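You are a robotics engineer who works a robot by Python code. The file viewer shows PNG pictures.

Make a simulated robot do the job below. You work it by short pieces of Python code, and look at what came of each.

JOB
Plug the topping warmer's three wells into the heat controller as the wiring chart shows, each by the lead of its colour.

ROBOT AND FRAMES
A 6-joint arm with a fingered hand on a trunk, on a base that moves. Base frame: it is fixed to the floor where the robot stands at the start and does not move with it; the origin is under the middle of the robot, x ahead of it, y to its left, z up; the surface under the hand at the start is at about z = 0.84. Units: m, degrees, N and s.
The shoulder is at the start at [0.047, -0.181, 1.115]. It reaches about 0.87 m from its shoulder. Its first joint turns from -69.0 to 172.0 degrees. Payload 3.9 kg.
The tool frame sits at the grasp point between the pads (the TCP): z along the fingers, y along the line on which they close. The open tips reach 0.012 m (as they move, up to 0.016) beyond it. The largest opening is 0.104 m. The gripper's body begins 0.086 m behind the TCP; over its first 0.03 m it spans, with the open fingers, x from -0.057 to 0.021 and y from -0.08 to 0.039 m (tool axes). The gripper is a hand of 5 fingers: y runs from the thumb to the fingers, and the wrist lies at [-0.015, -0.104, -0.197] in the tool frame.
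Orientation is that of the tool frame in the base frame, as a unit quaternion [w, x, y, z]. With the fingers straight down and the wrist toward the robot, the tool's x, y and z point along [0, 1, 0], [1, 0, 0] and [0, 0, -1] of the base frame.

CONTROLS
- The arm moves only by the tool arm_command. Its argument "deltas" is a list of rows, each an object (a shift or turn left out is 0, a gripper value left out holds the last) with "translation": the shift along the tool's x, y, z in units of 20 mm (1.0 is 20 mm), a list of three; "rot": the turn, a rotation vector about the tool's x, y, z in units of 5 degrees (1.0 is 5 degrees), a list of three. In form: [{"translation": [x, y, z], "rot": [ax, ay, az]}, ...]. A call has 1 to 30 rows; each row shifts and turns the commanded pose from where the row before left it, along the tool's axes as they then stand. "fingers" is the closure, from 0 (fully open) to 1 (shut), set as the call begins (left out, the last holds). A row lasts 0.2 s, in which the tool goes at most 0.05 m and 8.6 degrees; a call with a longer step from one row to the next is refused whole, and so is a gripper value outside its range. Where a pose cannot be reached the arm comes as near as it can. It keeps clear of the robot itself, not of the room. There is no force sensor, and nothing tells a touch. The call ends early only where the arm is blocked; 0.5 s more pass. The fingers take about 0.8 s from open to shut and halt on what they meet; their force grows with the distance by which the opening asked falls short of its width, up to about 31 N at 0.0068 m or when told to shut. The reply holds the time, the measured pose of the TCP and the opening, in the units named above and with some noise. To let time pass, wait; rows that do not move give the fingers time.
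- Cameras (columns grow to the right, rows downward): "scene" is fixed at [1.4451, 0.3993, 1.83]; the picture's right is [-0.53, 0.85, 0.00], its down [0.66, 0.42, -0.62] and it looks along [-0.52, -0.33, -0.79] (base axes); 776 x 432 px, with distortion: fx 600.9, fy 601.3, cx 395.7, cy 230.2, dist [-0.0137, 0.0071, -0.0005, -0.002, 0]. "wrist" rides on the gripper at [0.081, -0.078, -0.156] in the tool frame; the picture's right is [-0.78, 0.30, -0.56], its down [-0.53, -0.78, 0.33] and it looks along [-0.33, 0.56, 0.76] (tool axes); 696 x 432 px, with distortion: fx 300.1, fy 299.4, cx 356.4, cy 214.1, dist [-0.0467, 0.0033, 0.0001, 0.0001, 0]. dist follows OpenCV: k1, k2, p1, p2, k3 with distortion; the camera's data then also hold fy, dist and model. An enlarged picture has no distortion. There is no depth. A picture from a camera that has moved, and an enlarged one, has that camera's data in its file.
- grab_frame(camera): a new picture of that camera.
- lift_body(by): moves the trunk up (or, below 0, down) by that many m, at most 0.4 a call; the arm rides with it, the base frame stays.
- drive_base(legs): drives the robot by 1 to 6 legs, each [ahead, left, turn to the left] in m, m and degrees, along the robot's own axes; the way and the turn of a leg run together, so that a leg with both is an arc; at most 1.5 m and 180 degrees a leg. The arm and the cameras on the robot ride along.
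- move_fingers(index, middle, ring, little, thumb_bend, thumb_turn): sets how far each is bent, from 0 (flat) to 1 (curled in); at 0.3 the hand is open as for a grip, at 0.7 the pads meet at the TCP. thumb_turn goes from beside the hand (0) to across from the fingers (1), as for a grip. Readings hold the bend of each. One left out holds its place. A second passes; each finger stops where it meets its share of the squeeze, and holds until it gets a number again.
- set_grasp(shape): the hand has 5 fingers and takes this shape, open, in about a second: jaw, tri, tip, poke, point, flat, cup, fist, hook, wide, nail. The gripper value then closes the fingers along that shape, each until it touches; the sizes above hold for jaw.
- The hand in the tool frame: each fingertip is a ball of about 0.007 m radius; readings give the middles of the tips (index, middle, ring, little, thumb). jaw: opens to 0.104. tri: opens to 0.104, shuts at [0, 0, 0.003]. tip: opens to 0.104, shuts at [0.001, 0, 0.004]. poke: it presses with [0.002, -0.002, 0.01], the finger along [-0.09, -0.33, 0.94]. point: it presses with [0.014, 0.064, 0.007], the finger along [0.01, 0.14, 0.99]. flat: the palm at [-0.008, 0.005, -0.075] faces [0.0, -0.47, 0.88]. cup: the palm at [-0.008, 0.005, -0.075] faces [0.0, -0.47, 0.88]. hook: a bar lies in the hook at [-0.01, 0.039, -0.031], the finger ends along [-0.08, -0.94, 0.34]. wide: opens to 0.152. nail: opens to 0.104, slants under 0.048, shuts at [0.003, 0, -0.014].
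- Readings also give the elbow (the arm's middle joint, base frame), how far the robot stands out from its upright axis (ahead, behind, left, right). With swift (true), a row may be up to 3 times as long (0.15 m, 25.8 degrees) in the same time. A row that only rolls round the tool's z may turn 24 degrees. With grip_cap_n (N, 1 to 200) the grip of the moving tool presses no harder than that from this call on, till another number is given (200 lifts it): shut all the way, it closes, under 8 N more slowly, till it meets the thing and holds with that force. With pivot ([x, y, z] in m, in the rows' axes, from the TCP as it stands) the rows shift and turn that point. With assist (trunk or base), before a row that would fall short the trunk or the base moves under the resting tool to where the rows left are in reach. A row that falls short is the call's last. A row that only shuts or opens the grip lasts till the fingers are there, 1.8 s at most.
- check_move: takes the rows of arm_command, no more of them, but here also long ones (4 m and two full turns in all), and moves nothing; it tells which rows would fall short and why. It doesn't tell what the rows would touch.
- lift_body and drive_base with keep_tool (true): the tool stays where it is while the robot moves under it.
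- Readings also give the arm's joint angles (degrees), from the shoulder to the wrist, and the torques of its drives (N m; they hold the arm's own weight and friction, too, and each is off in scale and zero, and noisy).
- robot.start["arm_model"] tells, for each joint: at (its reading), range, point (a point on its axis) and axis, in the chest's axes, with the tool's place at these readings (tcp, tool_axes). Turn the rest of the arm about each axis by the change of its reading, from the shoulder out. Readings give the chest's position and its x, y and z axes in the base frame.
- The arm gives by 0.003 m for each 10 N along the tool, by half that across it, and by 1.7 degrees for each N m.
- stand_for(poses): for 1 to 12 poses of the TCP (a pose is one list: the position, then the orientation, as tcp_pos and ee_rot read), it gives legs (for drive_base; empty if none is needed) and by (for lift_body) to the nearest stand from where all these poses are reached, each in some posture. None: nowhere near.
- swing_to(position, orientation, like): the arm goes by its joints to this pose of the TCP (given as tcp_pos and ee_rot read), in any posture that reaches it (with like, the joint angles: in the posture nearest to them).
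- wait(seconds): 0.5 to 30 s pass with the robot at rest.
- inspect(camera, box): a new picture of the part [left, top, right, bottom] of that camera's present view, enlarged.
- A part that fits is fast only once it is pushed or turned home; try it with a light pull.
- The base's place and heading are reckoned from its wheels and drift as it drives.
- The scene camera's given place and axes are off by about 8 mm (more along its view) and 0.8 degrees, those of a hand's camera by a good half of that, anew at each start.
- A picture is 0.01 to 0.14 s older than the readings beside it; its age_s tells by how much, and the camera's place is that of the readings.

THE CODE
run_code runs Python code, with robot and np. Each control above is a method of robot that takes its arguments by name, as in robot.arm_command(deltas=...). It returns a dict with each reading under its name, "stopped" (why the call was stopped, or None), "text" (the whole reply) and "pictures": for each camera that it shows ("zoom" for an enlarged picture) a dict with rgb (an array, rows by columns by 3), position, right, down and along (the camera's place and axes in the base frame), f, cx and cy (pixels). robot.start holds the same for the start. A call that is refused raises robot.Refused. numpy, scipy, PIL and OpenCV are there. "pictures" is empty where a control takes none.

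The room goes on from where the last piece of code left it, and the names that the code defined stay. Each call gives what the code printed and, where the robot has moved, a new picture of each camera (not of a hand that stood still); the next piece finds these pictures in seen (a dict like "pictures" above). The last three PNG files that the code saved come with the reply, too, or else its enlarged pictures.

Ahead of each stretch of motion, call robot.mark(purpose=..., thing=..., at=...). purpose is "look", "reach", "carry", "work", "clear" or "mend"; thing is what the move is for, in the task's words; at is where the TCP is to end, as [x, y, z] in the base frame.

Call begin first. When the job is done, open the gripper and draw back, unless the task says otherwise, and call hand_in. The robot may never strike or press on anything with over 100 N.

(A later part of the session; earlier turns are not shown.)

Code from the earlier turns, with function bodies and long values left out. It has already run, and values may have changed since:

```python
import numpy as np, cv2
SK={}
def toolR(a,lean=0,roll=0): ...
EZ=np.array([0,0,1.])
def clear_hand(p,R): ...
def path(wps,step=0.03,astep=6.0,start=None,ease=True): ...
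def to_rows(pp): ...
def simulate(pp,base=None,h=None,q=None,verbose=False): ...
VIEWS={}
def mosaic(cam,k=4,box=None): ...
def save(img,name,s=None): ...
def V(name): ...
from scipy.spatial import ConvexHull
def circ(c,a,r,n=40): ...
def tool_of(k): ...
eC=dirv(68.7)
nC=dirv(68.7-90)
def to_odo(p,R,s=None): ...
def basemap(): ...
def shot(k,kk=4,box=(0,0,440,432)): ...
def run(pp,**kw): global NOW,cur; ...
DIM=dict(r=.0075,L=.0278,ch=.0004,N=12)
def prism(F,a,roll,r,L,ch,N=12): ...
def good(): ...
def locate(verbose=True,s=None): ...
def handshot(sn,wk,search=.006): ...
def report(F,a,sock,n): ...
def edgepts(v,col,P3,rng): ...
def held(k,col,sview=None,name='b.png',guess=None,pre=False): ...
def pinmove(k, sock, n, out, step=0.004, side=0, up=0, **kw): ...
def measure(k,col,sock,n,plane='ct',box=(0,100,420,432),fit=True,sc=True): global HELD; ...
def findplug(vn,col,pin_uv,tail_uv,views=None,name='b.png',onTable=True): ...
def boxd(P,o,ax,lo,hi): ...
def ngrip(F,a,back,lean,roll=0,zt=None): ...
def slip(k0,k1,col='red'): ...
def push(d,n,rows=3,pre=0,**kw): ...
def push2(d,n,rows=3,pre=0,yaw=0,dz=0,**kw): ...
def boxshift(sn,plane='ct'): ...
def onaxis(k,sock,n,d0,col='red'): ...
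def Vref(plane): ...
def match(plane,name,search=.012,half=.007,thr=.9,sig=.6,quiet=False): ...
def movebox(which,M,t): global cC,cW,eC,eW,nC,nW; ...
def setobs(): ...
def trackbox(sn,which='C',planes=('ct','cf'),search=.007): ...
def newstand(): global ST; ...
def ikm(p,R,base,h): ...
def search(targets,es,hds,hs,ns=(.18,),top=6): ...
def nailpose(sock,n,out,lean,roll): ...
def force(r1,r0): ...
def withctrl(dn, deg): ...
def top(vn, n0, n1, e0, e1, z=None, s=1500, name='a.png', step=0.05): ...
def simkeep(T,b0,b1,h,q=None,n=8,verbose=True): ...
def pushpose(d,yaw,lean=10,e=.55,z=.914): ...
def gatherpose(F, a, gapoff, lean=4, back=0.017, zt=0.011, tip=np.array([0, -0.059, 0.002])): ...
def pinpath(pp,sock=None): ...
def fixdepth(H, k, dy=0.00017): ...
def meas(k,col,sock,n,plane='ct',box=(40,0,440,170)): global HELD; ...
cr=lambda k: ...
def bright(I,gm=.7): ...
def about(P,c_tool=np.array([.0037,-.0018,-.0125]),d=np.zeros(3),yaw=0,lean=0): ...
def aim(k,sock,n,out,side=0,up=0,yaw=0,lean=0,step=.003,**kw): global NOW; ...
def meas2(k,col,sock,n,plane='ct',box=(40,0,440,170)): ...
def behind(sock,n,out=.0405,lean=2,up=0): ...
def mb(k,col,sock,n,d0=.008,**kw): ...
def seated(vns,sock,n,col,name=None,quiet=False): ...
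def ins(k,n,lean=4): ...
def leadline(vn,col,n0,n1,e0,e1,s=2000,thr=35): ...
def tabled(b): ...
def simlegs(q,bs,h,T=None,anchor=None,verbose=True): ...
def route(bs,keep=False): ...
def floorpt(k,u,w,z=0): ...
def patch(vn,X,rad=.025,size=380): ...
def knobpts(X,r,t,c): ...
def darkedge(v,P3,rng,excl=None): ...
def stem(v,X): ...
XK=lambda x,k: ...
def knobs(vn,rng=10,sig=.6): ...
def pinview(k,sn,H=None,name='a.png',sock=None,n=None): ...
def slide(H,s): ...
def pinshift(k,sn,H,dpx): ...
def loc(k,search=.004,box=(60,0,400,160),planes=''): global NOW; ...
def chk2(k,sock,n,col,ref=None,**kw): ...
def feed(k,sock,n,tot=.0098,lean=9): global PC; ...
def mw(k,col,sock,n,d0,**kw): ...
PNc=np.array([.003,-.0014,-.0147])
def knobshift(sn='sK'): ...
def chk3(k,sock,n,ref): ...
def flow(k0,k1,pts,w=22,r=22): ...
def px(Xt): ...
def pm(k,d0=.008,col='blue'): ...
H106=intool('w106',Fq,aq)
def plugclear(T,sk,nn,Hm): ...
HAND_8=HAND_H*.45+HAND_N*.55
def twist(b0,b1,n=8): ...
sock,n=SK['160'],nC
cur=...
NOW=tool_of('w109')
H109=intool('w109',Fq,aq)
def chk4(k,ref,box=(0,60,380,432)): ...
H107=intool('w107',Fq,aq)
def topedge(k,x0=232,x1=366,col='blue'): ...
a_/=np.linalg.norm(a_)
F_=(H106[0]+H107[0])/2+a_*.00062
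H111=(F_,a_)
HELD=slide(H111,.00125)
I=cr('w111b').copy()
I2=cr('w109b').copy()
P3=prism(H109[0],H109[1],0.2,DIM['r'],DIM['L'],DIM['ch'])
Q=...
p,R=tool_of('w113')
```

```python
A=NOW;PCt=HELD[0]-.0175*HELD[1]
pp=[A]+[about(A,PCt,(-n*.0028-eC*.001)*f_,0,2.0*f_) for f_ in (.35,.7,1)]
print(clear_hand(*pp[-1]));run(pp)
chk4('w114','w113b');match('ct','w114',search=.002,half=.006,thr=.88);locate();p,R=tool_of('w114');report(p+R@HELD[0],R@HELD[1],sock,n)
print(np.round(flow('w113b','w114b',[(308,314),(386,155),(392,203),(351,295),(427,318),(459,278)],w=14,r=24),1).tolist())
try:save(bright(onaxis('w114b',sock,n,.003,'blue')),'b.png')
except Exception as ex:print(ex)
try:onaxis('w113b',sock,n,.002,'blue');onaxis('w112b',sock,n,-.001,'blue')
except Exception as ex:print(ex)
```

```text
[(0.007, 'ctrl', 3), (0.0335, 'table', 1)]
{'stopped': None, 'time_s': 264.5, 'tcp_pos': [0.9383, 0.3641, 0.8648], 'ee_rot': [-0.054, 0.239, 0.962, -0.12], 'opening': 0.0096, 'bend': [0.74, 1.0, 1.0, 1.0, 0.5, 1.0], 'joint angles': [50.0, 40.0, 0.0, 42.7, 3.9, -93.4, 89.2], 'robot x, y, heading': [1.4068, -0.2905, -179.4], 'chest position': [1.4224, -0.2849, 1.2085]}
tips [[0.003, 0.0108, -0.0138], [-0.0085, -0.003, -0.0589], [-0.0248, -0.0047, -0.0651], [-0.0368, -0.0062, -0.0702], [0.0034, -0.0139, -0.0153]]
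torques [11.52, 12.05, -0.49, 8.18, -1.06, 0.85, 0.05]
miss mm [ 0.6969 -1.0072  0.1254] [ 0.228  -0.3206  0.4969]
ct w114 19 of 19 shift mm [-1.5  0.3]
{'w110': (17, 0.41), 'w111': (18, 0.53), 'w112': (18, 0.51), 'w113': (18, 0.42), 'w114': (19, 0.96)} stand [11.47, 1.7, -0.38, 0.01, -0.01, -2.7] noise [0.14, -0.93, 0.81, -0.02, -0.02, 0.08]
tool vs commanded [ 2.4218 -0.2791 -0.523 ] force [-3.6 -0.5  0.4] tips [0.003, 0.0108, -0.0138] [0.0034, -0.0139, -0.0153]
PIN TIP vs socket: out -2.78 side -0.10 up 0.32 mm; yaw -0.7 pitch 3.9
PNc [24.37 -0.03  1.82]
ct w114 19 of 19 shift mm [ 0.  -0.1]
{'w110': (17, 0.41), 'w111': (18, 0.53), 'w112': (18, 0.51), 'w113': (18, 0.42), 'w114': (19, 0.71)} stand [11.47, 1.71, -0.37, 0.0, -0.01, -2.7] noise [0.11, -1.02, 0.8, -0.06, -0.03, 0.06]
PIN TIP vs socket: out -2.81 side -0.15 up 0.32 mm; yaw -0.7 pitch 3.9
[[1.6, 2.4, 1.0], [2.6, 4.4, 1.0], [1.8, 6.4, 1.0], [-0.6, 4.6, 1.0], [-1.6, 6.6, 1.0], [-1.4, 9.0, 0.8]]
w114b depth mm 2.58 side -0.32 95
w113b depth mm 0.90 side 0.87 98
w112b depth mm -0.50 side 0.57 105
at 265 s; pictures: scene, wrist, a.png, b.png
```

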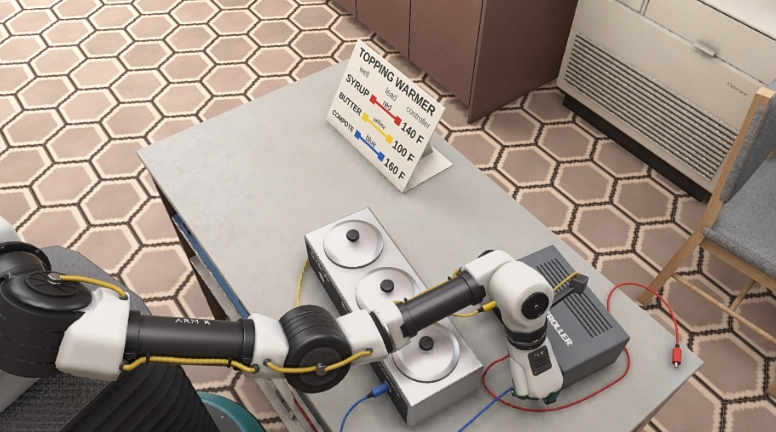

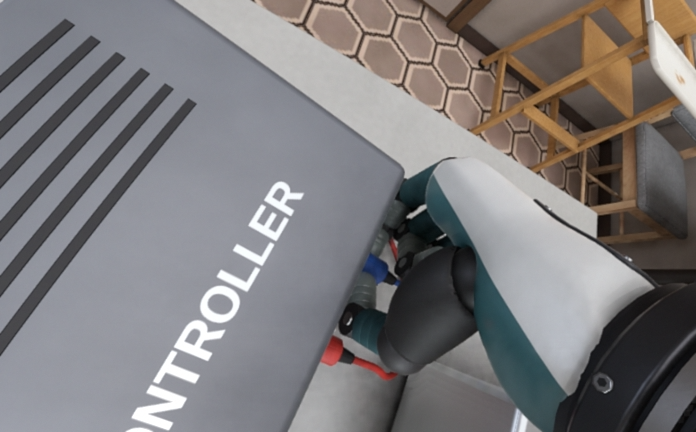

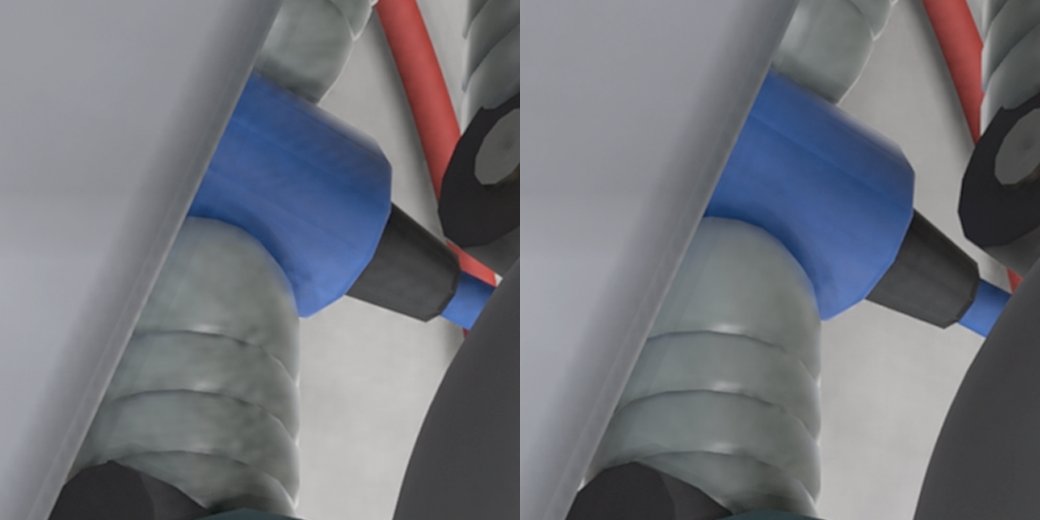

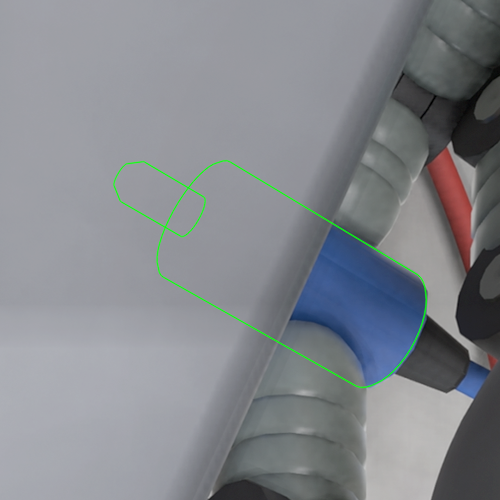

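```python
feed('w114',sock,n,tot=.0072,lean=7)
chk4('w115','w114b');match('ct','w115',search=.002,half=.006,thr=.88);locate()
try:save(bright(onaxis('w115b',sock,n,.005,'blue')),'b.png')
except Exception as ex:print(ex)
```

```text
pinch out/side/up 23.917603079906822 -0.4917945173827143 -1.4890638969873304
[(0.0086, 'ctrl', 3), (0.0093, 'ctrl', 3), (0.0099, 'ctrl', 3), (0.0105, 'ctrl', 3), (0.0106, 'ctrl', 3), (0.0103, 'ctrl', 11), (0.0091, 'ctrl', 11)]
{'stopped': None, 'time_s': 266.0, 'tcp_pos': [0.9303, 0.3681, 0.8677], 'ee_rot': [-0.112, 0.248, 0.956, -0.107], 'opening': 0.008, 'bend': [0.75, 1.0, 1.0, 1.0, 0.5, 1.0], 'joint angles': [43.6, 41.6, 0.0, 51.7, 8.0, -91.9, 96.1], 'robot x, y, heading': [1.4067, -0.2905, -179.4], 'chest position': [1.4227, -0.2847, 1.2085]}
tips [[0.0041, 0.0099, -0.0138], [-0.0085, -0.003, -0.0589], [-0.0248, -0.0047, -0.0651], [-0.0368, -0.0062, -0.0702], [0.002, -0.0127, -0.016]]
torques [11.59, 13.77, -0.63, 7.83, -1.08, 1.1, 0.04]
miss mm [-2.1441 -0.7999  2.3551] [-0.1706 -0.0497 -0.2572]
ct w115 22 of 22 shift mm [-1.3  0.3]
{'w111': (18, 0.53), 'w112': (18, 0.51), 'w113': (18, 0.42), 'w114': (19, 0.71), 'w115': (22, 0.64)} stand [11.55, 1.9, -0.27, 0.01, -0.0, -2.7] noise [0.79, -1.39, -0.53, 0.1, -0.05, 0.06]
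tool vs commanded [-0.2446 -0.3262  1.1683] force [-4.6  0.5 -0.2] tips [0.0041, 0.0099, -0.0138] [0.002, -0.0127, -0.016]
PIN TIP vs socket: out -9.63 side 0.86 up 5.91 mm; yaw -2.9 pitch 10.5
PNc [17.49 -0.06  4.25]
ct w115 22 of 22 shift mm [ 0.  -0.1]
{'w111': (18, 0.53), 'w112': (18, 0.51), 'w113': (18, 0.41), 'w114': (19, 0.71), 'w115': (22, 0.44)} stand [11.54, 1.91, -0.26, 0.01, -0.01, -2.71] noise [0.75, -1.52, -0.52, 0.02, -0.01, 0.07]
w115b depth mm 3.38 side -0.52 98
at 266 s; pictures: scene, wrist, a.png, b.png
```

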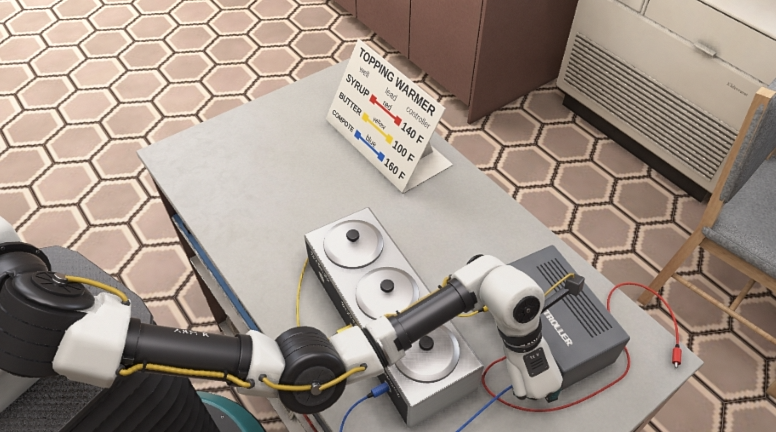

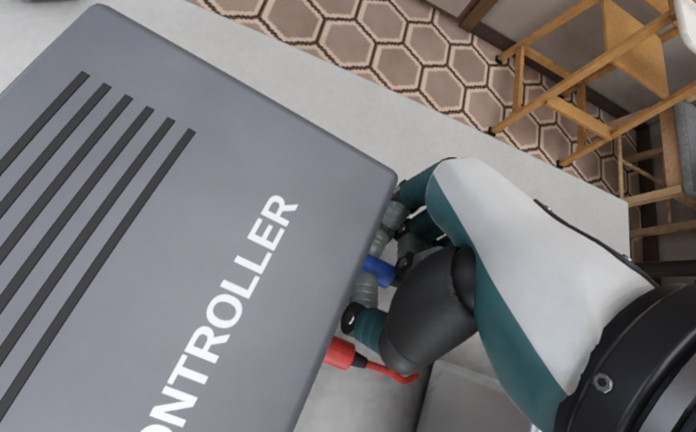

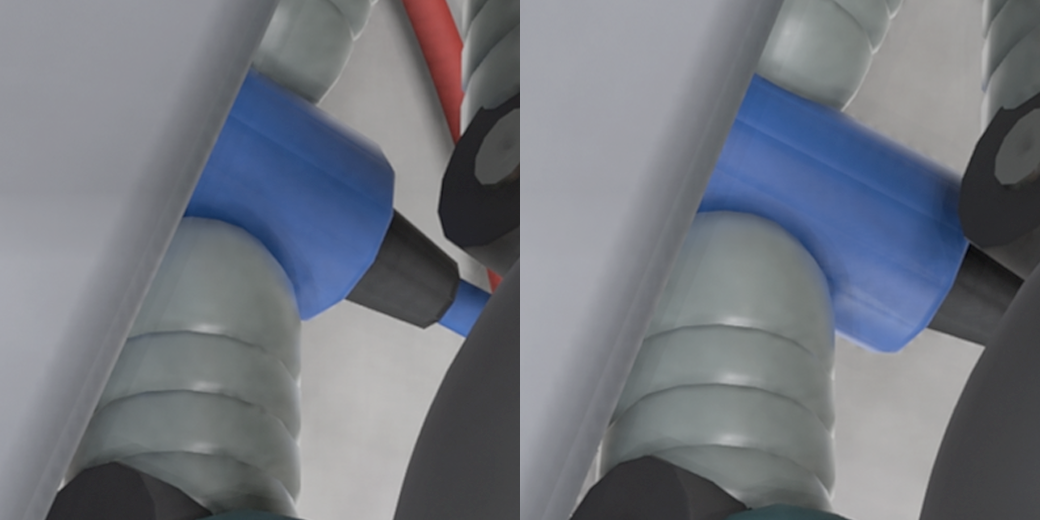

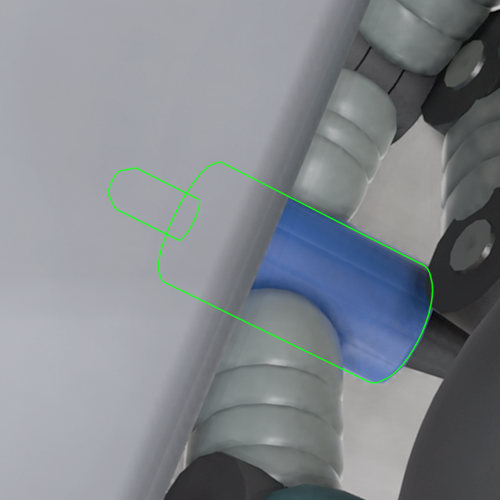

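```python
A=NOW
pp=[A]+[(A[0]-EZ*z_-n*x_,A[1]) for z_,x_ in ((.0010,.0003),(.0019,.0012),(.0025,.0023),(.0027,.0034))]
print(clear_hand(*pp[-1]));run(pp,fingers=1.0,grip_cap_n=9)
chk4('w116','w115b');match('ct','w116',search=.002,half=.006,thr=.88);locate()
try:save(bright(onaxis('w116b',sock,n,.005,'blue')),'b.png')
except Exception as ex:print(ex)
```

```text
[(0.0057, 'ctrl', 11), (0.0318, 'table', 1)]
{'stopped': None, 'time_s': 267.1, 'tcp_pos': [0.9298, 0.3713, 0.8649], 'ee_rot': [-0.113, 0.248, 0.956, -0.106], 'opening': 0.0068, 'bend': [0.75, 1.0, 1.0, 1.0, 0.5, 1.0], 'joint angles': [44.8, 41.2, 0.0, 49.5, 7.2, -90.6, 95.6], 'robot x, y, heading': [1.4068, -0.2906, -179.4], 'chest position': [1.4232, -0.2843, 1.2083]}
tips [[0.004, 0.0085, -0.0147], [-0.0085, -0.003, -0.0589], [-0.0248, -0.0047, -0.0651], [-0.0368, -0.0062, -0.0702], [0.002, -0.0127, -0.016]]
torques [11.98, 12.0, -0.26, 7.91, -1.14, 1.47, 0.09]
miss mm [0.5166 0.8927 2.3639] [-0.0263  0.0318 -0.2907]
ct w116 21 of 21 shift mm [-0.3  0.4]
{'w112': (18, 0.51), 'w113': (18, 0.42), 'w114': (19, 0.71), 'w115': (22, 0.44), 'w116': (21, 1.0)} stand [11.5, 1.94, -0.3, 0.02, -0.01, -2.71] noise [-0.34, -0.03, 0.2, 0.11, 0.0, 0.07]
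tool vs commanded [1.1159 0.3953 1.5625] force [-6.6  0.9 -1. ] tips [0.004, 0.0085, -0.0147] [0.002, -0.0127, -0.016]
PIN TIP vs socket: out -12.19 side 2.10 up 3.69 mm; yaw -2.8 pitch 10.7
PNc [14.93  1.21  1.95]
ct w116 21 of 21 shift mm [ 0. -0.]
{'w112': (18, 0.51), 'w113': (18, 0.42), 'w114': (19, 0.71), 'w115': (22, 0.44), 'w116': (21, 0.6)} stand [11.5, 1.94, -0.31, 0.01, 0.0, -2.72] noise [-0.27, -0.11, 0.29, 0.04, -0.04, 0.11]
w116b depth mm 5.06 side 0.61 80
at 267 s; pictures: scene, wrist, a.png, b.png
```

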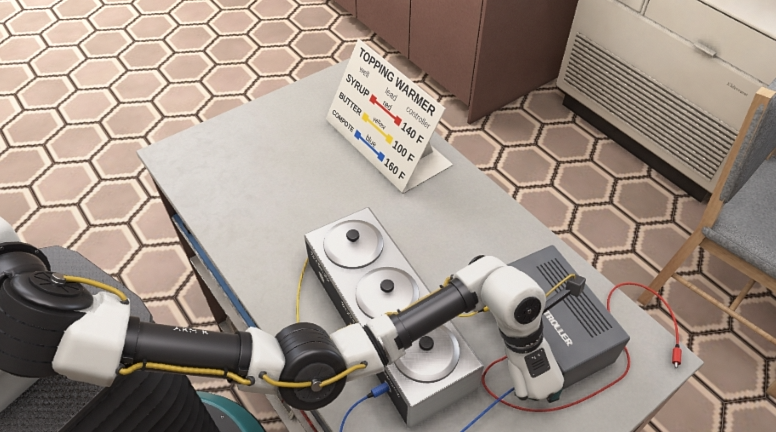

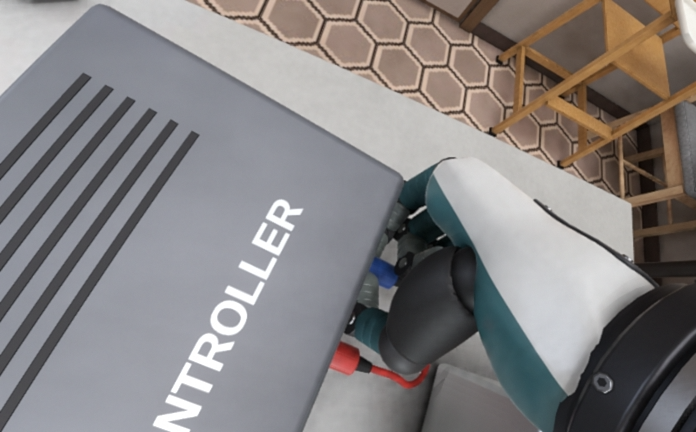

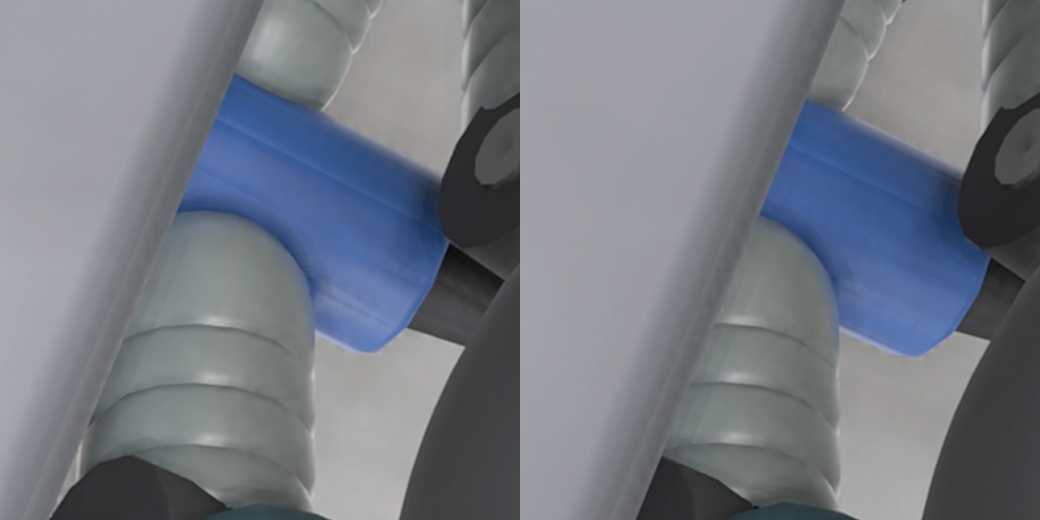

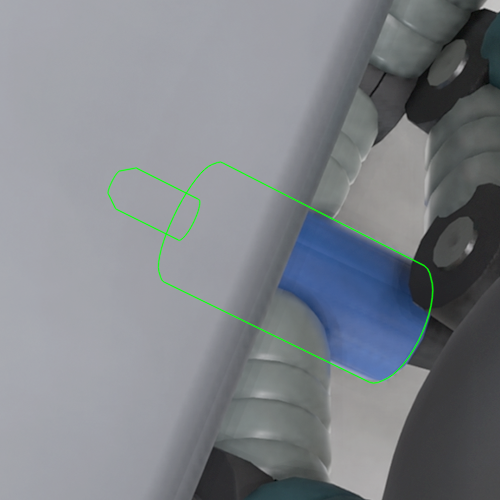

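```python
P=tool_of('w116')
run([NOW,(NOW[0]+n*.003,NOW[1])])
A=(P[0]+n*.0012,P[1])
Tb=nailpose(SK['160'],nC,.0425,4,-15);Tb=(sock+.0425*n-Tb[1]@PNc,Tb[1])
pp=[A]+path([(A[0]+n*.003-eC*.0005,A[1],.003),(Tb[0],Tb[1],.008)],start=A,astep=3)
print(len(pp),[(clear_hand(*x)[0],plugclear(x,'140',nC,HAND_8)) for x in pp])
run(pp,fingers=.81)
r_free=cur
chk4('w117','w116b');match('ct','w117',search=.002,half=.006,thr=.88);locate()
save(bright(onaxis('w117b',sock,n,.005,'blue')),'b.png')
```

```text
{'stopped': None, 'time_s': 267.8, 'tcp_pos': [0.9288, 0.3693, 0.8632], 'ee_rot': [-0.114, 0.248, 0.956, -0.107], 'opening': 0.0068, 'bend': [0.75, 1.0, 1.0, 1.0, 0.5, 1.0], 'joint angles': [43.7, 41.5, 0.0, 51.1, 7.8, -91.3, 96.0], 'robot x, y, heading': [1.4067, -0.2905, -179.4], 'chest position': [1.4211, -0.2834, 1.2093]}
tips [[0.004, 0.0085, -0.0147], [-0.0085, -0.003, -0.0589], [-0.0248, -0.0047, -0.0651], [-0.0368, -0.0062, -0.0702], [0.0023, -0.0125, -0.0153]]
torques [10.41, 12.68, -0.75, 7.38, -0.93, 0.58, 0.08]
miss mm [-3.1946  0.492   0.6237] [-0.0948  0.1801 -0.3014]
7 [((0.0076, 'ctrl', 11), 0.0063), ((0.0076, 'ctrl', 11), 0.0063), ((0.0098, 'ctrl', 11), 0.0061), ((0.0131, 'ctrl', 3), 0.0058), ((0.0163, 'ctrl', 3), 0.0054), ((0.0213, 'ctrl', 3), 0.006), ((0.0279, 'ctrl', 3), 0.0093)]
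{'stopped': None, 'time_s': 270.1, 'tcp_pos': [0.9524, 0.3549, 0.8636], 'ee_rot': [-0.065, 0.24, 0.962, -0.117], 'opening': 0.021, 'bend': [0.72, 0.93, 0.95, 0.96, 0.5, 1.0], 'joint angles': [40.2, 42.6, 0.0, 56.4, 10.5, -98.3, 94.0], 'robot x, y, heading': [1.4068, -0.2905, -179.4], 'chest position': [1.421, -0.2835, 1.2093]}
tips [[0.0019, 0.0174, -0.0137], [-0.0078, -0.0037, -0.0474], [-0.0246, -0.0072, -0.0552], [-0.0368, -0.0083, -0.0622], [0.0019, -0.0182, -0.0141]]
torques [9.83, 14.66, -0.86, 6.96, -1.13, -0.07, -0.06]
miss mm [-3.2997 -1.1663  1.2933] [ 0.1952 -0.0132  0.2411]
ct w117 18 of 18 shift mm [ 0.8 -0.4]
{'w113': (18, 0.42), 'w114': (19, 0.71), 'w115': (22, 0.44), 'w116': (21, 0.6), 'w117': (18, 0.8)} stand [11.5, 1.84, -0.36, 0.01, 0.0, -2.71] noise [-0.27, 1.0, 0.28, 0.04, -0.03, -0.09]
tool vs commanded [-1.2038 -1.5733  0.0839] force [0. 0. 0.] tips [0.0019, 0.0174, -0.0137] [0.0019, -0.0182, -0.0141]
PIN TIP vs socket: out 15.08 side -1.90 up -0.84 mm; yaw -1.1 pitch 5.1
PNc [42.25 -2.    0.09]
ct w117 18 of 18 shift mm [-0.  0.]
{'w113': (18, 0.42), 'w114': (19, 0.71), 'w115': (22, 0.43), 'w116': (21, 0.6), 'w117': (18, 0.49)} stand [11.5, 1.84, -0.36, 0.01, 0.0, -2.71] noise [-0.31, 0.97, 0.33, 0.03, -0.03, -0.1]
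w117b depth mm 4.80 side -0.65 207
at 270 s; pictures: scene, wrist, a.png, b.png
```

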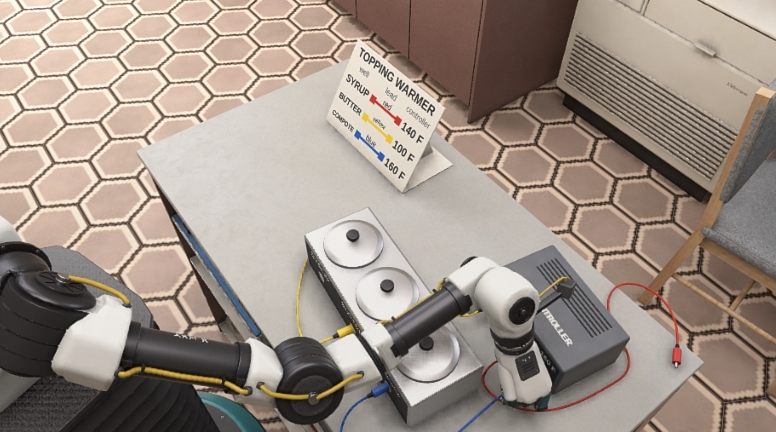

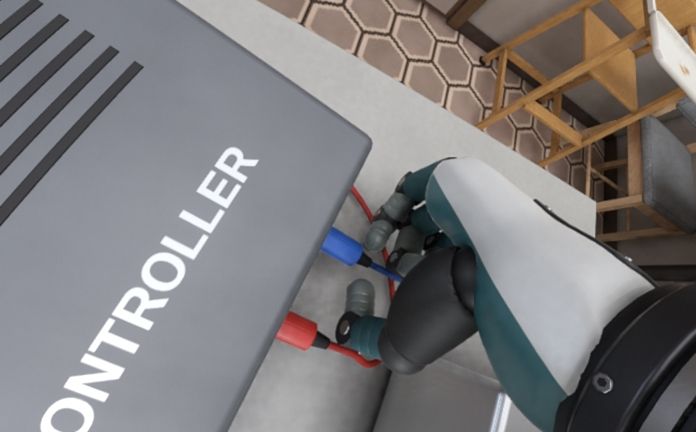

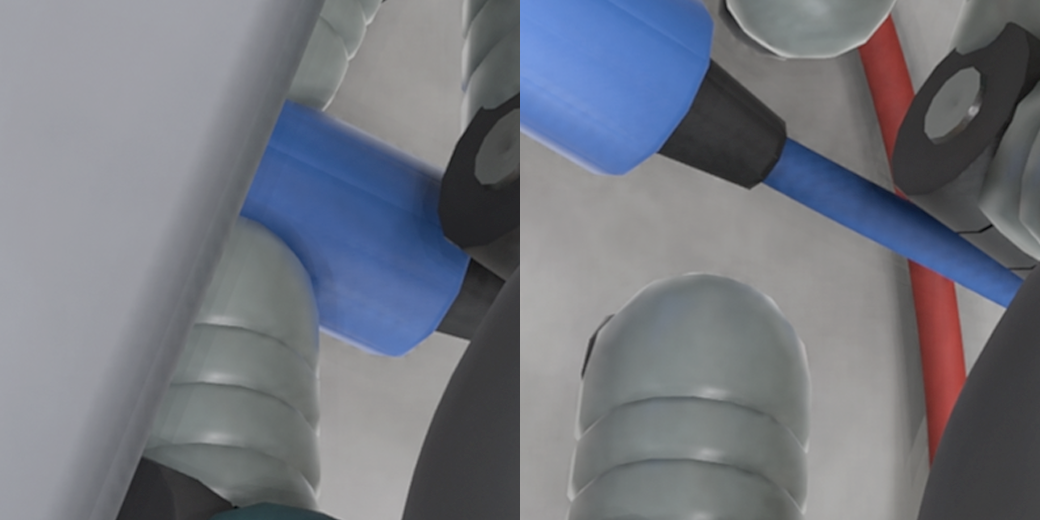

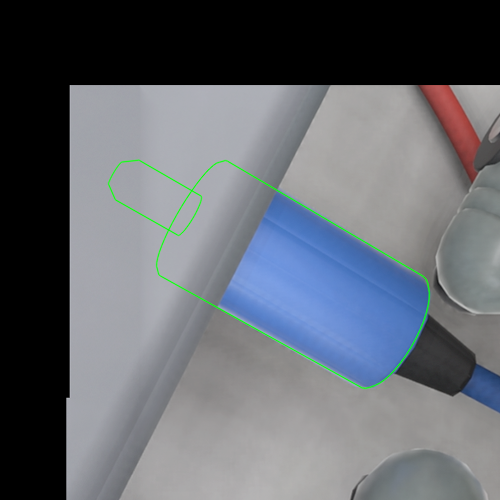

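```python
A=(NOW[0]+eC*.0008,NOW[1])
run([NOW,A,A],fingers=1.0,grip_cap_n=6)
r_free=cur
pp=[A]+[(A[0]-n*d_+EZ*.0022*max(0,(d_-.004)/.0105),A[1]) for d_ in (.002,.0045,.007,.0095,.012,.0145)]
run(pp)
chk4('w118','w117b');match('ct','w118',search=.002,half=.006,thr=.88);locate()
save(bright(onaxis('w118b',sock,n,.007,'blue')),'b.png')
```

```text
{'stopped': None, 'time_s': 272.4, 'tcp_pos': [0.9526, 0.3547, 0.863], 'ee_rot': [-0.065, 0.241, 0.961, -0.117], 'opening': 0.0016, 'bend': [0.76, 1.0, 1.0, 1.0, 0.5, 1.0], 'joint angles': [40.4, 42.6, 0.0, 56.0, 10.4, -98.1, 93.9], 'robot x, y, heading': [1.4068, -0.2905, -179.4], 'chest position': [1.4211, -0.2835, 1.2093]}
tips [[0.0042, 0.0066, -0.0126], [-0.0079, -0.0027, -0.0576], [-0.0255, -0.0066, -0.0652], [-0.0375, -0.0072, -0.0683], [0.0023, -0.0105, -0.0152]]
torques [10.16, 13.97, -0.79, 6.92, -1.04, 0.31, 0.01]
miss mm [-3.5269 -2.1506  0.6395] [ 0.174  -0.0175  0.1152]
{'stopped': None, 'time_s': 273.9, 'tcp_pos': [0.9442, 0.3624, 0.8649], 'ee_rot': [-0.062, 0.242, 0.961, -0.118], 'opening': 0.0013, 'bend': [0.75, 1.0, 1.0, 1.0, 0.5, 1.0], 'joint angles': [46.1, 40.9, 0.0, 48.1, 6.5, -95.1, 91.5], 'robot x, y, heading': [1.4069, -0.2905, -179.5], 'chest position': [1.4218, -0.2843, 1.208]}
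tips [[0.0042, 0.0066, -0.0126], [-0.008, -0.0033, -0.058], [-0.0244, -0.0054, -0.0643], [-0.0373, -0.0052, -0.0716], [0.001, -0.0109, -0.0156]]
torques [13.26, 10.72, -0.38, 9.12, -0.98, 2.37, 0.19]
miss mm [ 0.9442 -1.415   0.3415] [-0.0415 -0.3238  0.0532]
ct w118 19 of 19 shift mm [-0.4  0. ]
{'w114': (19, 0.71), 'w115': (22, 0.44), 'w116': (21, 0.6), 'w117': (18, 0.48), 'w118': (19, 0.83)} stand [11.5, 1.84, -0.39, 0.02, 0.01, -2.73] noise [0.26, -0.01, 0.36, -0.04, 0.0, 0.24]
tool vs commanded [ 3.1921 -2.5769 -0.9568] force [-9.7 -0.4  0.5] tips [0.0042, 0.0066, -0.0126] [0.001, -0.0109, -0.0156]
PIN TIP vs socket: out 4.84 side 0.52 up 0.20 mm; yaw -1.6 pitch 4.9
PNc [32.01  0.19  1.24]
ct w118 19 of 19 shift mm [0. 0.]
{'w114': (19, 0.71), 'w115': (22, 0.43), 'w116': (21, 0.6), 'w117': (18, 0.48), 'w118': (19, 0.5)} stand [11.5, 1.85, -0.39, 0.01, 0.01, -2.74] noise [0.17, -0.17, 0.44, -0.14, 0.02, 0.21]
w118b depth mm 9.10 side -0.17 120
at 274 s; pictures: scene, wrist, a.png, b.png
```

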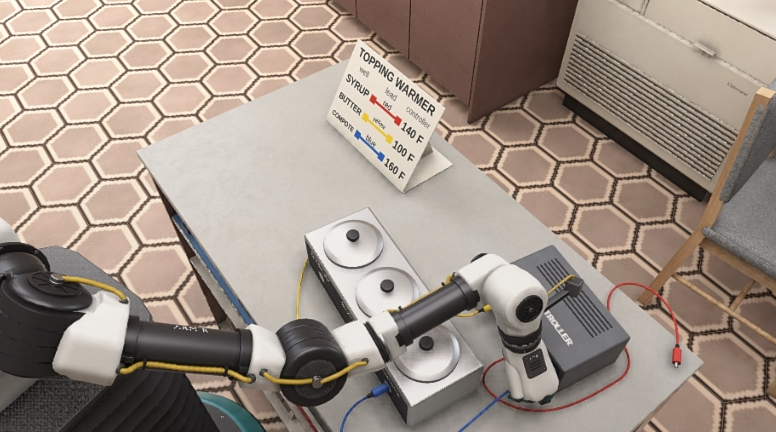

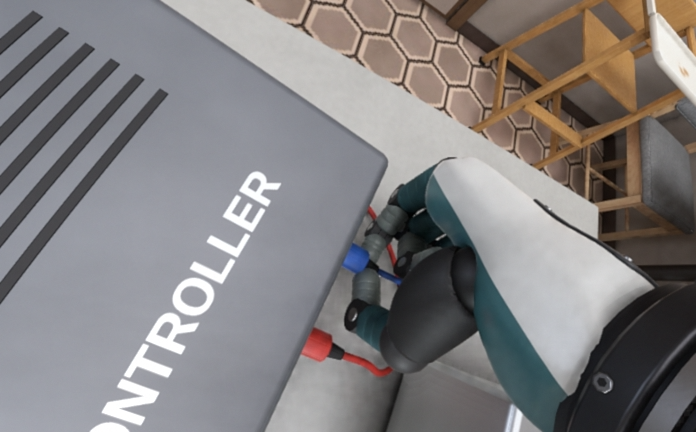

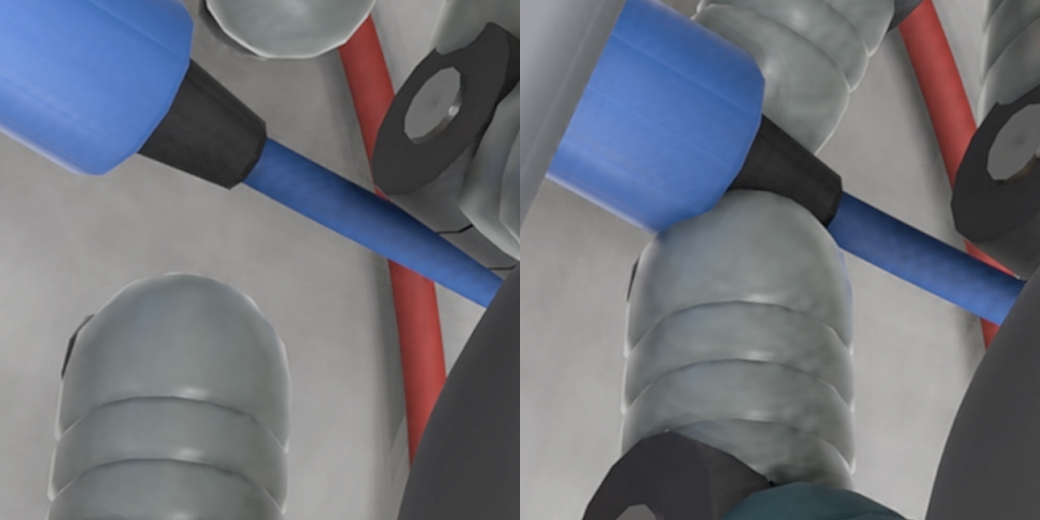

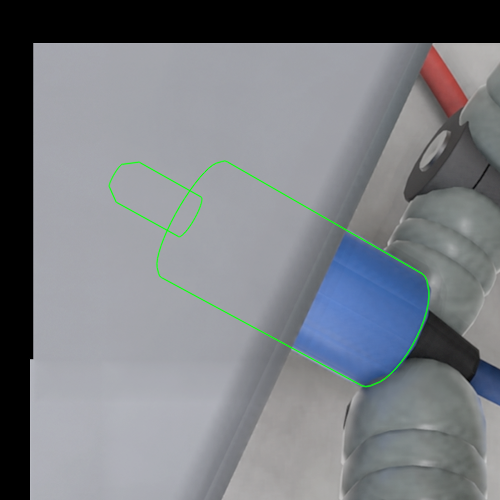

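```python
A=NOW
run([A]+[(A[0]+n*d_+(-EZ*.0018+eC*.0012)*min(1,d_/.006),A[1]) for d_ in (.003,.006,.0095)])
chk4('w119','w118b');match('ct','w119',search=.002,half=.006,thr=.88);locate()
save(bright(onaxis('w119b',sock,n,.009,'blue')),'b.png')
HAND=HAND_8
A=tool_of('w119')
R1=toolR(-nC,1,-12);T1=(SK['100']+.039*nC-EZ*.001-R1@PNc,R1)
pp=path([(A[0]+n*.006+EZ*.02,A[1],.01),(A[0]+n*.008+EZ*.05-eC*.025,A[1],.022),(T1[0]+EZ*.05+eC*.025,R1,.03),(T1[0]+EZ*.022,R1,.02),(T1[0]+EZ*.003,R1,.009)],start=(A[0]+n*.003,A[1]))
simulate(pp,basemap(),verbose=True);print([plugclear(t,'140',nC,HAND_8) for t in pp])
```

```text
{'stopped': None, 'time_s': 275.0, 'tcp_pos': [0.9475, 0.36, 0.8638], 'ee_rot': [-0.064, 0.239, 0.962, -0.118], 'opening': 0.0013, 'bend': [0.76, 1.0, 1.0, 1.0, 0.5, 1.0], 'joint angles': [42.8, 42.0, 0.0, 52.8, 8.8, -96.7, 92.7], 'robot x, y, heading': [1.4066, -0.2904, -179.4], 'chest position': [1.4202, -0.283, 1.2077]}
tips [[0.0042, 0.0066, -0.0126], [-0.008, -0.0033, -0.058], [-0.0244, -0.0054, -0.0643], [-0.0364, -0.0054, -0.0702], [0.0028, -0.0106, -0.0164]]
torques [9.27, 14.13, -0.55, 6.03, -1.06, -0.6, -0.06]
miss mm [-4.6444 -0.2056  1.0091] [ 0.0588 -0.0705  0.3578]
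ct w119 19 of 19 shift mm [-0.4 -0.7]
{'w115': (22, 0.43), 'w116': (21, 0.6), 'w117': (18, 0.48), 'w118': (19, 0.5), 'w119': (19, 0.82)} stand [11.55, 1.83, -0.39, 0.02, 0.01, -2.76] noise [0.83, 0.16, 0.27, -0.03, 0.0, 0.21]
tool vs commanded [-3.2613 -1.03   -0.0104] force [ 4.2 -0.3  0. ] tips [0.0042, 0.0066, -0.0126] [0.0028, -0.0106, -0.0164]
PIN TIP vs socket: out 8.06 side -0.40 up -0.47 mm; yaw -1.2 pitch 5.2
PNc [35.24 -0.56  0.4 ]
ct w119 19 of 19 shift mm [ 0. -0.]
{'w115': (22, 0.44), 'w116': (21, 0.59), 'w117': (18, 0.48), 'w118': (19, 0.5), 'w119': (19, 0.51)} stand [11.55, 1.83, -0.38, 0.01, 0.01, -2.76] noise [0.72, -0.03, 0.29, -0.13, 0.05, 0.16]
w119b depth mm 9.04 side -0.54 137
0 [0.774 0.679 0.862] [ 43.  42.  52.   9. -96.  92.] 0.0001 (0.049, 'knobs') (0.0237, 'ctrl', 3)
1 [0.776 0.68  0.87 ] [ 42.  43.  54.  10. -97.  92.] 0.0 (0.054, 'knobs') (0.027, 'ctrl', 3)
2 [0.777 0.679 0.88 ] [ 42.  43.  55.  10. -99.  92.] 0.0 (0.061, 'knobs') (0.0305, 'ctrl', 2)
3 [0.776 0.672 0.897] [  43.   44.   58.   10. -102.   93.] 0.0 (0.071, 'knobs') (0.0326, 'ctrl', 0)
4 [0.775 0.656 0.912] [  44.   43.   61.   10. -106.   93.] 0.0 (0.076, 'knobs') (0.0266, 'warmer', 9)
5 [0.771 0.633 0.912] [  45.   40.   62.    6. -108.   94.] 0.0 (0.074, 'knobs') (0.0229, 'warmer', 9)
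6 [0.764 0.602 0.912] [  47.   35.   61.    1. -110.   94.] 0.0 (0.076, 'knobs') (0.0202, 'warmer', 8)
7 [0.758 0.572 0.912] [  49.   31.   60.   -4. -111.   94.] 0.0 (0.072, 'knobs') (0.0234, 'warmer', 8)
8 [0.754 0.552 0.91 ] [  51.   28.   58.   -7. -111.   95.] 0.0 (0.065, 'knobs') (0.0241, 'warmer', 8)
9 [0.751 0.537 0.894] [  50.   26.   57.   -8. -110.   96.] 0.0 (0.054, 'knobs') (0.0171, 'warmer', 8)
10 [0.751 0.532 0.88 ] [  49.   26.   56.   -8. -108.   97.] 0.0 (0.046, 'knobs') (0.0164, 'warmer', 8)
11 [0.751 0.532 0.871] [  49.   25.   55.   -8. -107.   97.] 0.0001 (0.042, 'knobs') (0.0164, 'warmer', 8)
12 [0.751 0.532 0.864] [  49.   25.   55.   -8. -106.   98.] 0.0001 (0.039, 'knobs') (0.0143, 'warmer', 10)
rows 12 err,marg,arm,hand,dq [np.float64(0.0001), 4, (0.039, 'knobs', 12), (0.0143, 'warmer', 10, 12), 5] end q [  49.   25.   55.   -8. -106.   98.]
[0.0071, 0.014, 0.0227, 0.0369, 0.0521, 0.0486, 0.0356, 0.0402, 0.0504, 0.0489, 0.0428, 0.0379, 0.0351]
at 275 s; pictures: scene, wrist, a.png, b.png
```

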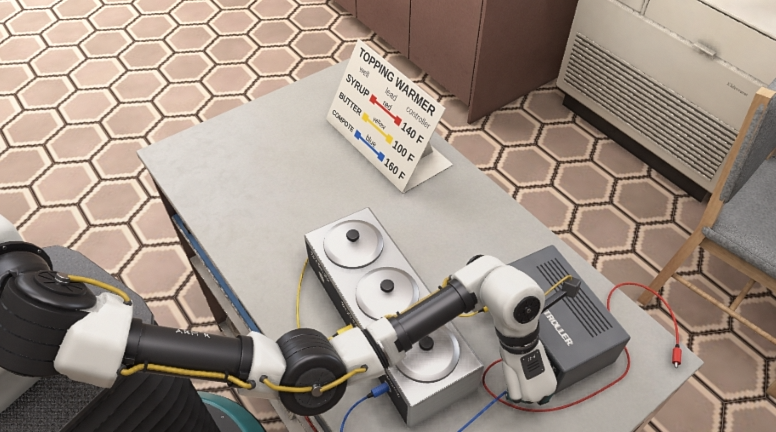

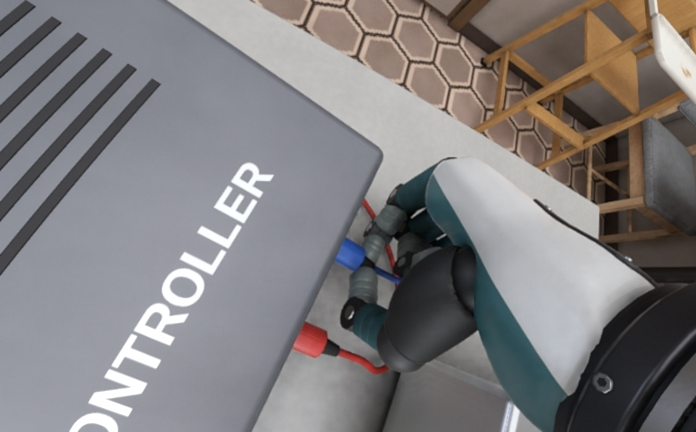

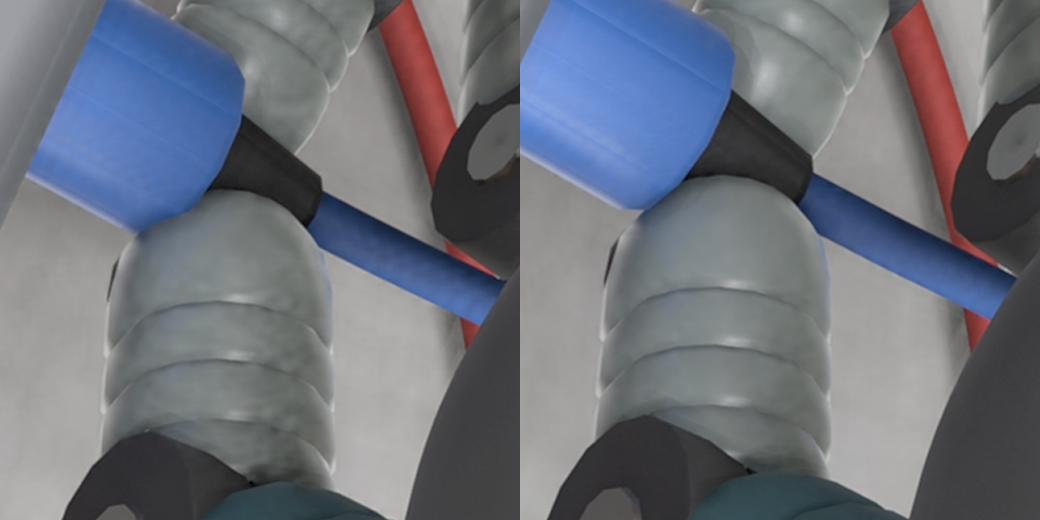

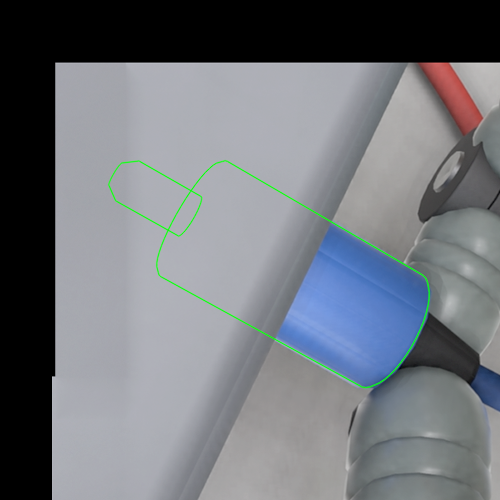

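```python
R1=toolR(-nC,2.5,-12);T1=(SK['100']+.038*nC-EZ*.001-R1@PNc,R1)
pp=[NOW]+path([(A[0]+n*.004+EZ*.018,A[1],.009),(A[0]+n*.004+EZ*.04-eC*.025,A[1],.02),(T1[0]+EZ*.038+eC*.025,R1,.03),(T1[0]+EZ*.018,R1,.016),(T1[0]+EZ*.002,R1,.008)],start=(A[0]+n*.003,A[1]))
simulate(pp,basemap());print([plugclear(t,'140',nC,HAND_8) for t in pp],[plugclear(t,'100',nC,HAND_8) for t in pp]);chk=robot.check_move(deltas=to_rows(pp))['text'].split('\n')[0];print(chk)
if 'every row' in chk:
    robot.mark(purpose='reach',thing='yellow plug in 100 F, to press it square',at=to_odo(*T1)[0].tolist())
    run(pp,fingers=.80)
    sock=SK['100'];r_free=cur
    shot('w120b',6,(290,205,420,340))
    chk4('w120','w119b',box=(0,0,380,432));match('ct','w120',search=.002,half=.006,thr=.88);locate()
    save(bright(onaxis('w120b',sock,n,.009,'yellow')),'b.png')
    VIEWS['s120c']=mosaic('scene',6,(470,335,599,407));seated(['s120c'],SK['160'],nC,'blue','c.png')
```

```text
rows 12 err,marg,arm,hand,dq [np.float64(0.0001), 6, (0.037, 'knobs', 12), (0.0126, 'warmer', 10, 12), 5] end q [  47.   25.   56.   -7. -105.   99.]
[0.0082, 0.0071, 0.0136, 0.022, 0.035, 0.0438, 0.0299, 0.0261, 0.0394, 0.044, 0.0422, 0.0378, 0.0347] [0.1003, 0.0978, 0.0996, 0.1018, 0.0972, 0.0823, 0.0579, 0.0396, 0.037, 0.034, 0.0224, 0.0167, 0.0128]
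every row is in reach
{'stopped': None, 'time_s': 278.1, 'tcp_pos': [0.8794, 0.2257, 0.8651], 'ee_rot': [-0.047, 0.24, 0.965, -0.097], 'opening': 0.0211, 'bend': [0.72, 0.93, 0.95, 0.96, 0.5, 1.0], 'joint angles': [47.4, 24.8, 0.0, 57.0, -7.9, -106.1, 99.4], 'robot x, y, heading': [1.4068, -0.2905, -179.4], 'chest position': [1.4214, -0.2845, 1.2083]}
tips [[0.0024, 0.0182, -0.0139], [-0.0078, -0.0038, -0.047], [-0.0247, -0.0067, -0.0554], [-0.0357, -0.0094, -0.062], [0.003, -0.0183, -0.0152]]
torques [11.94, 8.28, -0.57, 6.91, -1.05, -0.02, -0.1]
miss mm [-3.0439 -0.1633  1.4144] [-0.0397  0.1317  0.0365]
ct w120 21 of 21 shift mm [ 2.  -1.3]
{'w117': (18, 0.47), 'w118': (19, 0.5), 'w119': (19, 0.51), 'w120': (21, 0.68), 's120': [0.8, 1.2, 0.8]} stand [11.56, 1.76, -0.45, 0.01, 0.0, -2.77] noise [-0.13, 0.89, 0.94, -0.17, 0.05, 0.2]
tool vs commanded [-1.8441 -1.499  -0.5302] force [0. 0. 0.] tips [0.0024, 0.0182, -0.0139] [0.003, -0.0183, -0.0152]
PIN TIP vs socket: out 10.05 side -1.94 up -1.11 mm; yaw -1.0 pitch 3.8
PNc [37.2  -2.16  0.47]
ct w120 21 of 21 shift mm [-0.1  0. ]
{'w117': (18, 0.47), 'w118': (19, 0.5), 'w119': (19, 0.51), 'w120': (21, 0.51), 's120': [0.6, 1.1, 0.9]} stand [11.58, 1.76, -0.45, 0.01, 0.0, -2.77] noise [-0.0, 0.91, 0.92, -0.17, 0.03, 0.14]
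w120b depth mm 9.11 side -0.42 128
blue gap mm -0.85 yaw 1.0 pitch 1.3 off [-0. -0.] cost 0.20 [135]
at 278 s; pictures: scene, wrist, a.png, b.png, c.png
```

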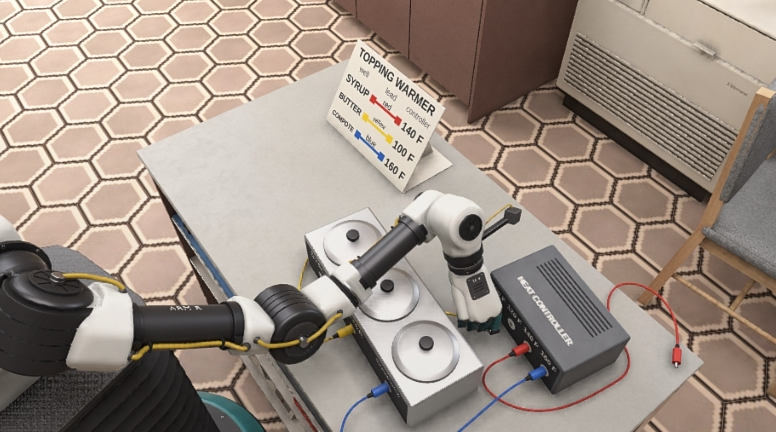

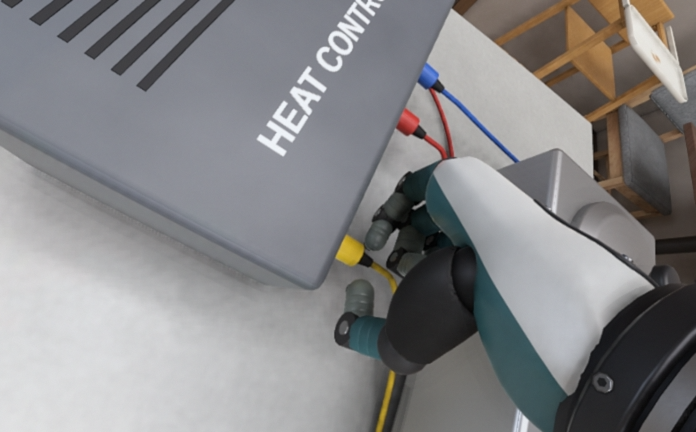

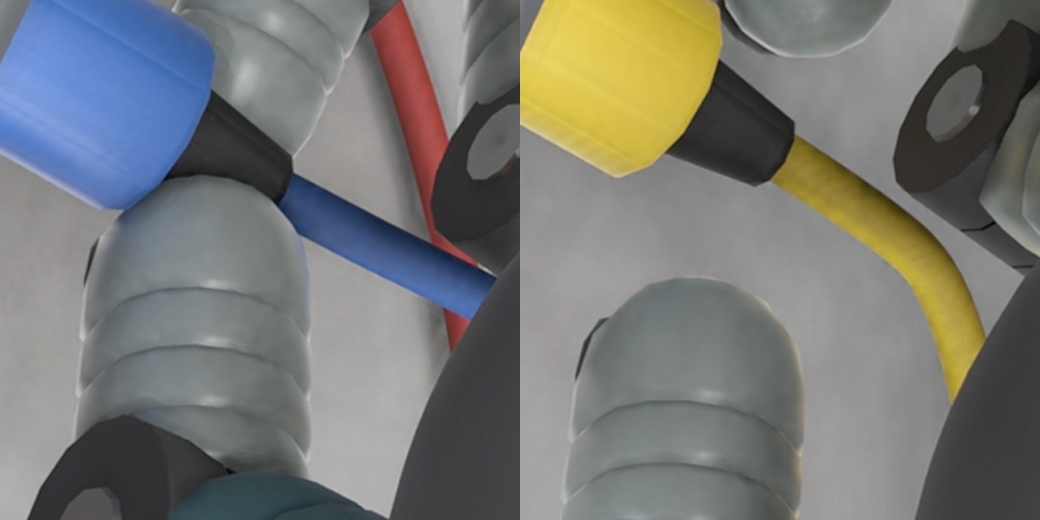

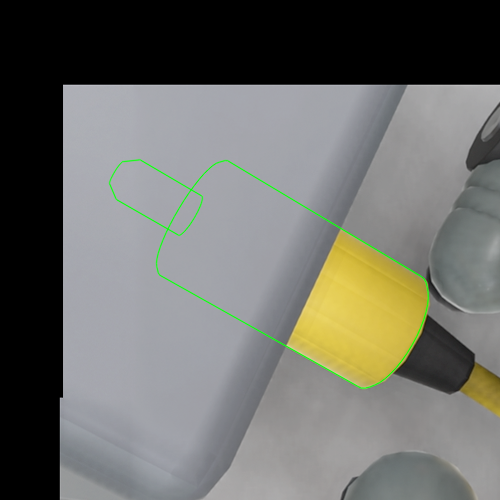

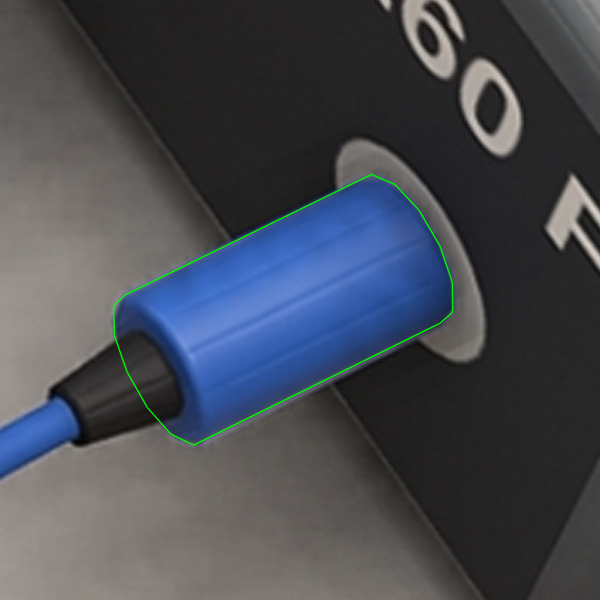

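```python
VIEWS['s120d']=mosaic('scene',6,(440,220,720,432));trackbox('s120d','C');newstand()
seated(['s120d'],SK['160'],nC,'blue');seated(['s120d'],SK['140'],nC,'red')
sock,n=SK['100'],nC
chk4('w121','w120b',box=(0,0,380,432));match('ct','w121',search=.002,half=.006,thr=.88);locate()
save(bright(onaxis('w121b',sock,n,.009,'yellow')),'b.png')
```

```text
C moved mm [-0.52  0.22] deg 0.28 50 res 0.12
C moved mm [ 0. -0.] deg 0.01 50 res 0.1
blue gap mm 0.04 yaw 1.4 pitch 1.2 off [-0.25  0.07] cost 0.23 [135]
red gap mm 0.31 yaw -0.2 pitch -0.2 off [-0.11  0.03] cost 0.21 [128]
ct w121 22 of 22 shift mm [ 1.7 -0.8]
{'w121': (22, 0.75), 's121': [0.3, 0.4]} stand [12.26, 0.88, -0.32, -0.01, 0.03, -2.77] noise [-0.28, 0.13, 0.55, -0.09, -0.19, -0.0]
tool vs commanded [-2.0714 -1.3815 -0.2324] force [0. 0. 0.] tips [0.0024, 0.0182, -0.0139] [0.003, -0.0183, -0.0152]
PIN TIP vs socket: out 9.94 side -2.45 up -0.73 mm; yaw -1.0 pitch 3.9
PNc [37.09 -2.68  0.77]
ct w121 21 of 21 shift mm [-0.  0.]
{'w121': (21, 0.68), 's121': [0.3, 0.5]} stand [12.15, 0.94, -0.39, -0.01, 0.01, -2.78] noise [-0.34, 0.15, 0.66, -0.07, -0.1, -0.01]
w121b depth mm 9.17 side -0.73 133
at 278 s; pictures: a.png, b.png
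```

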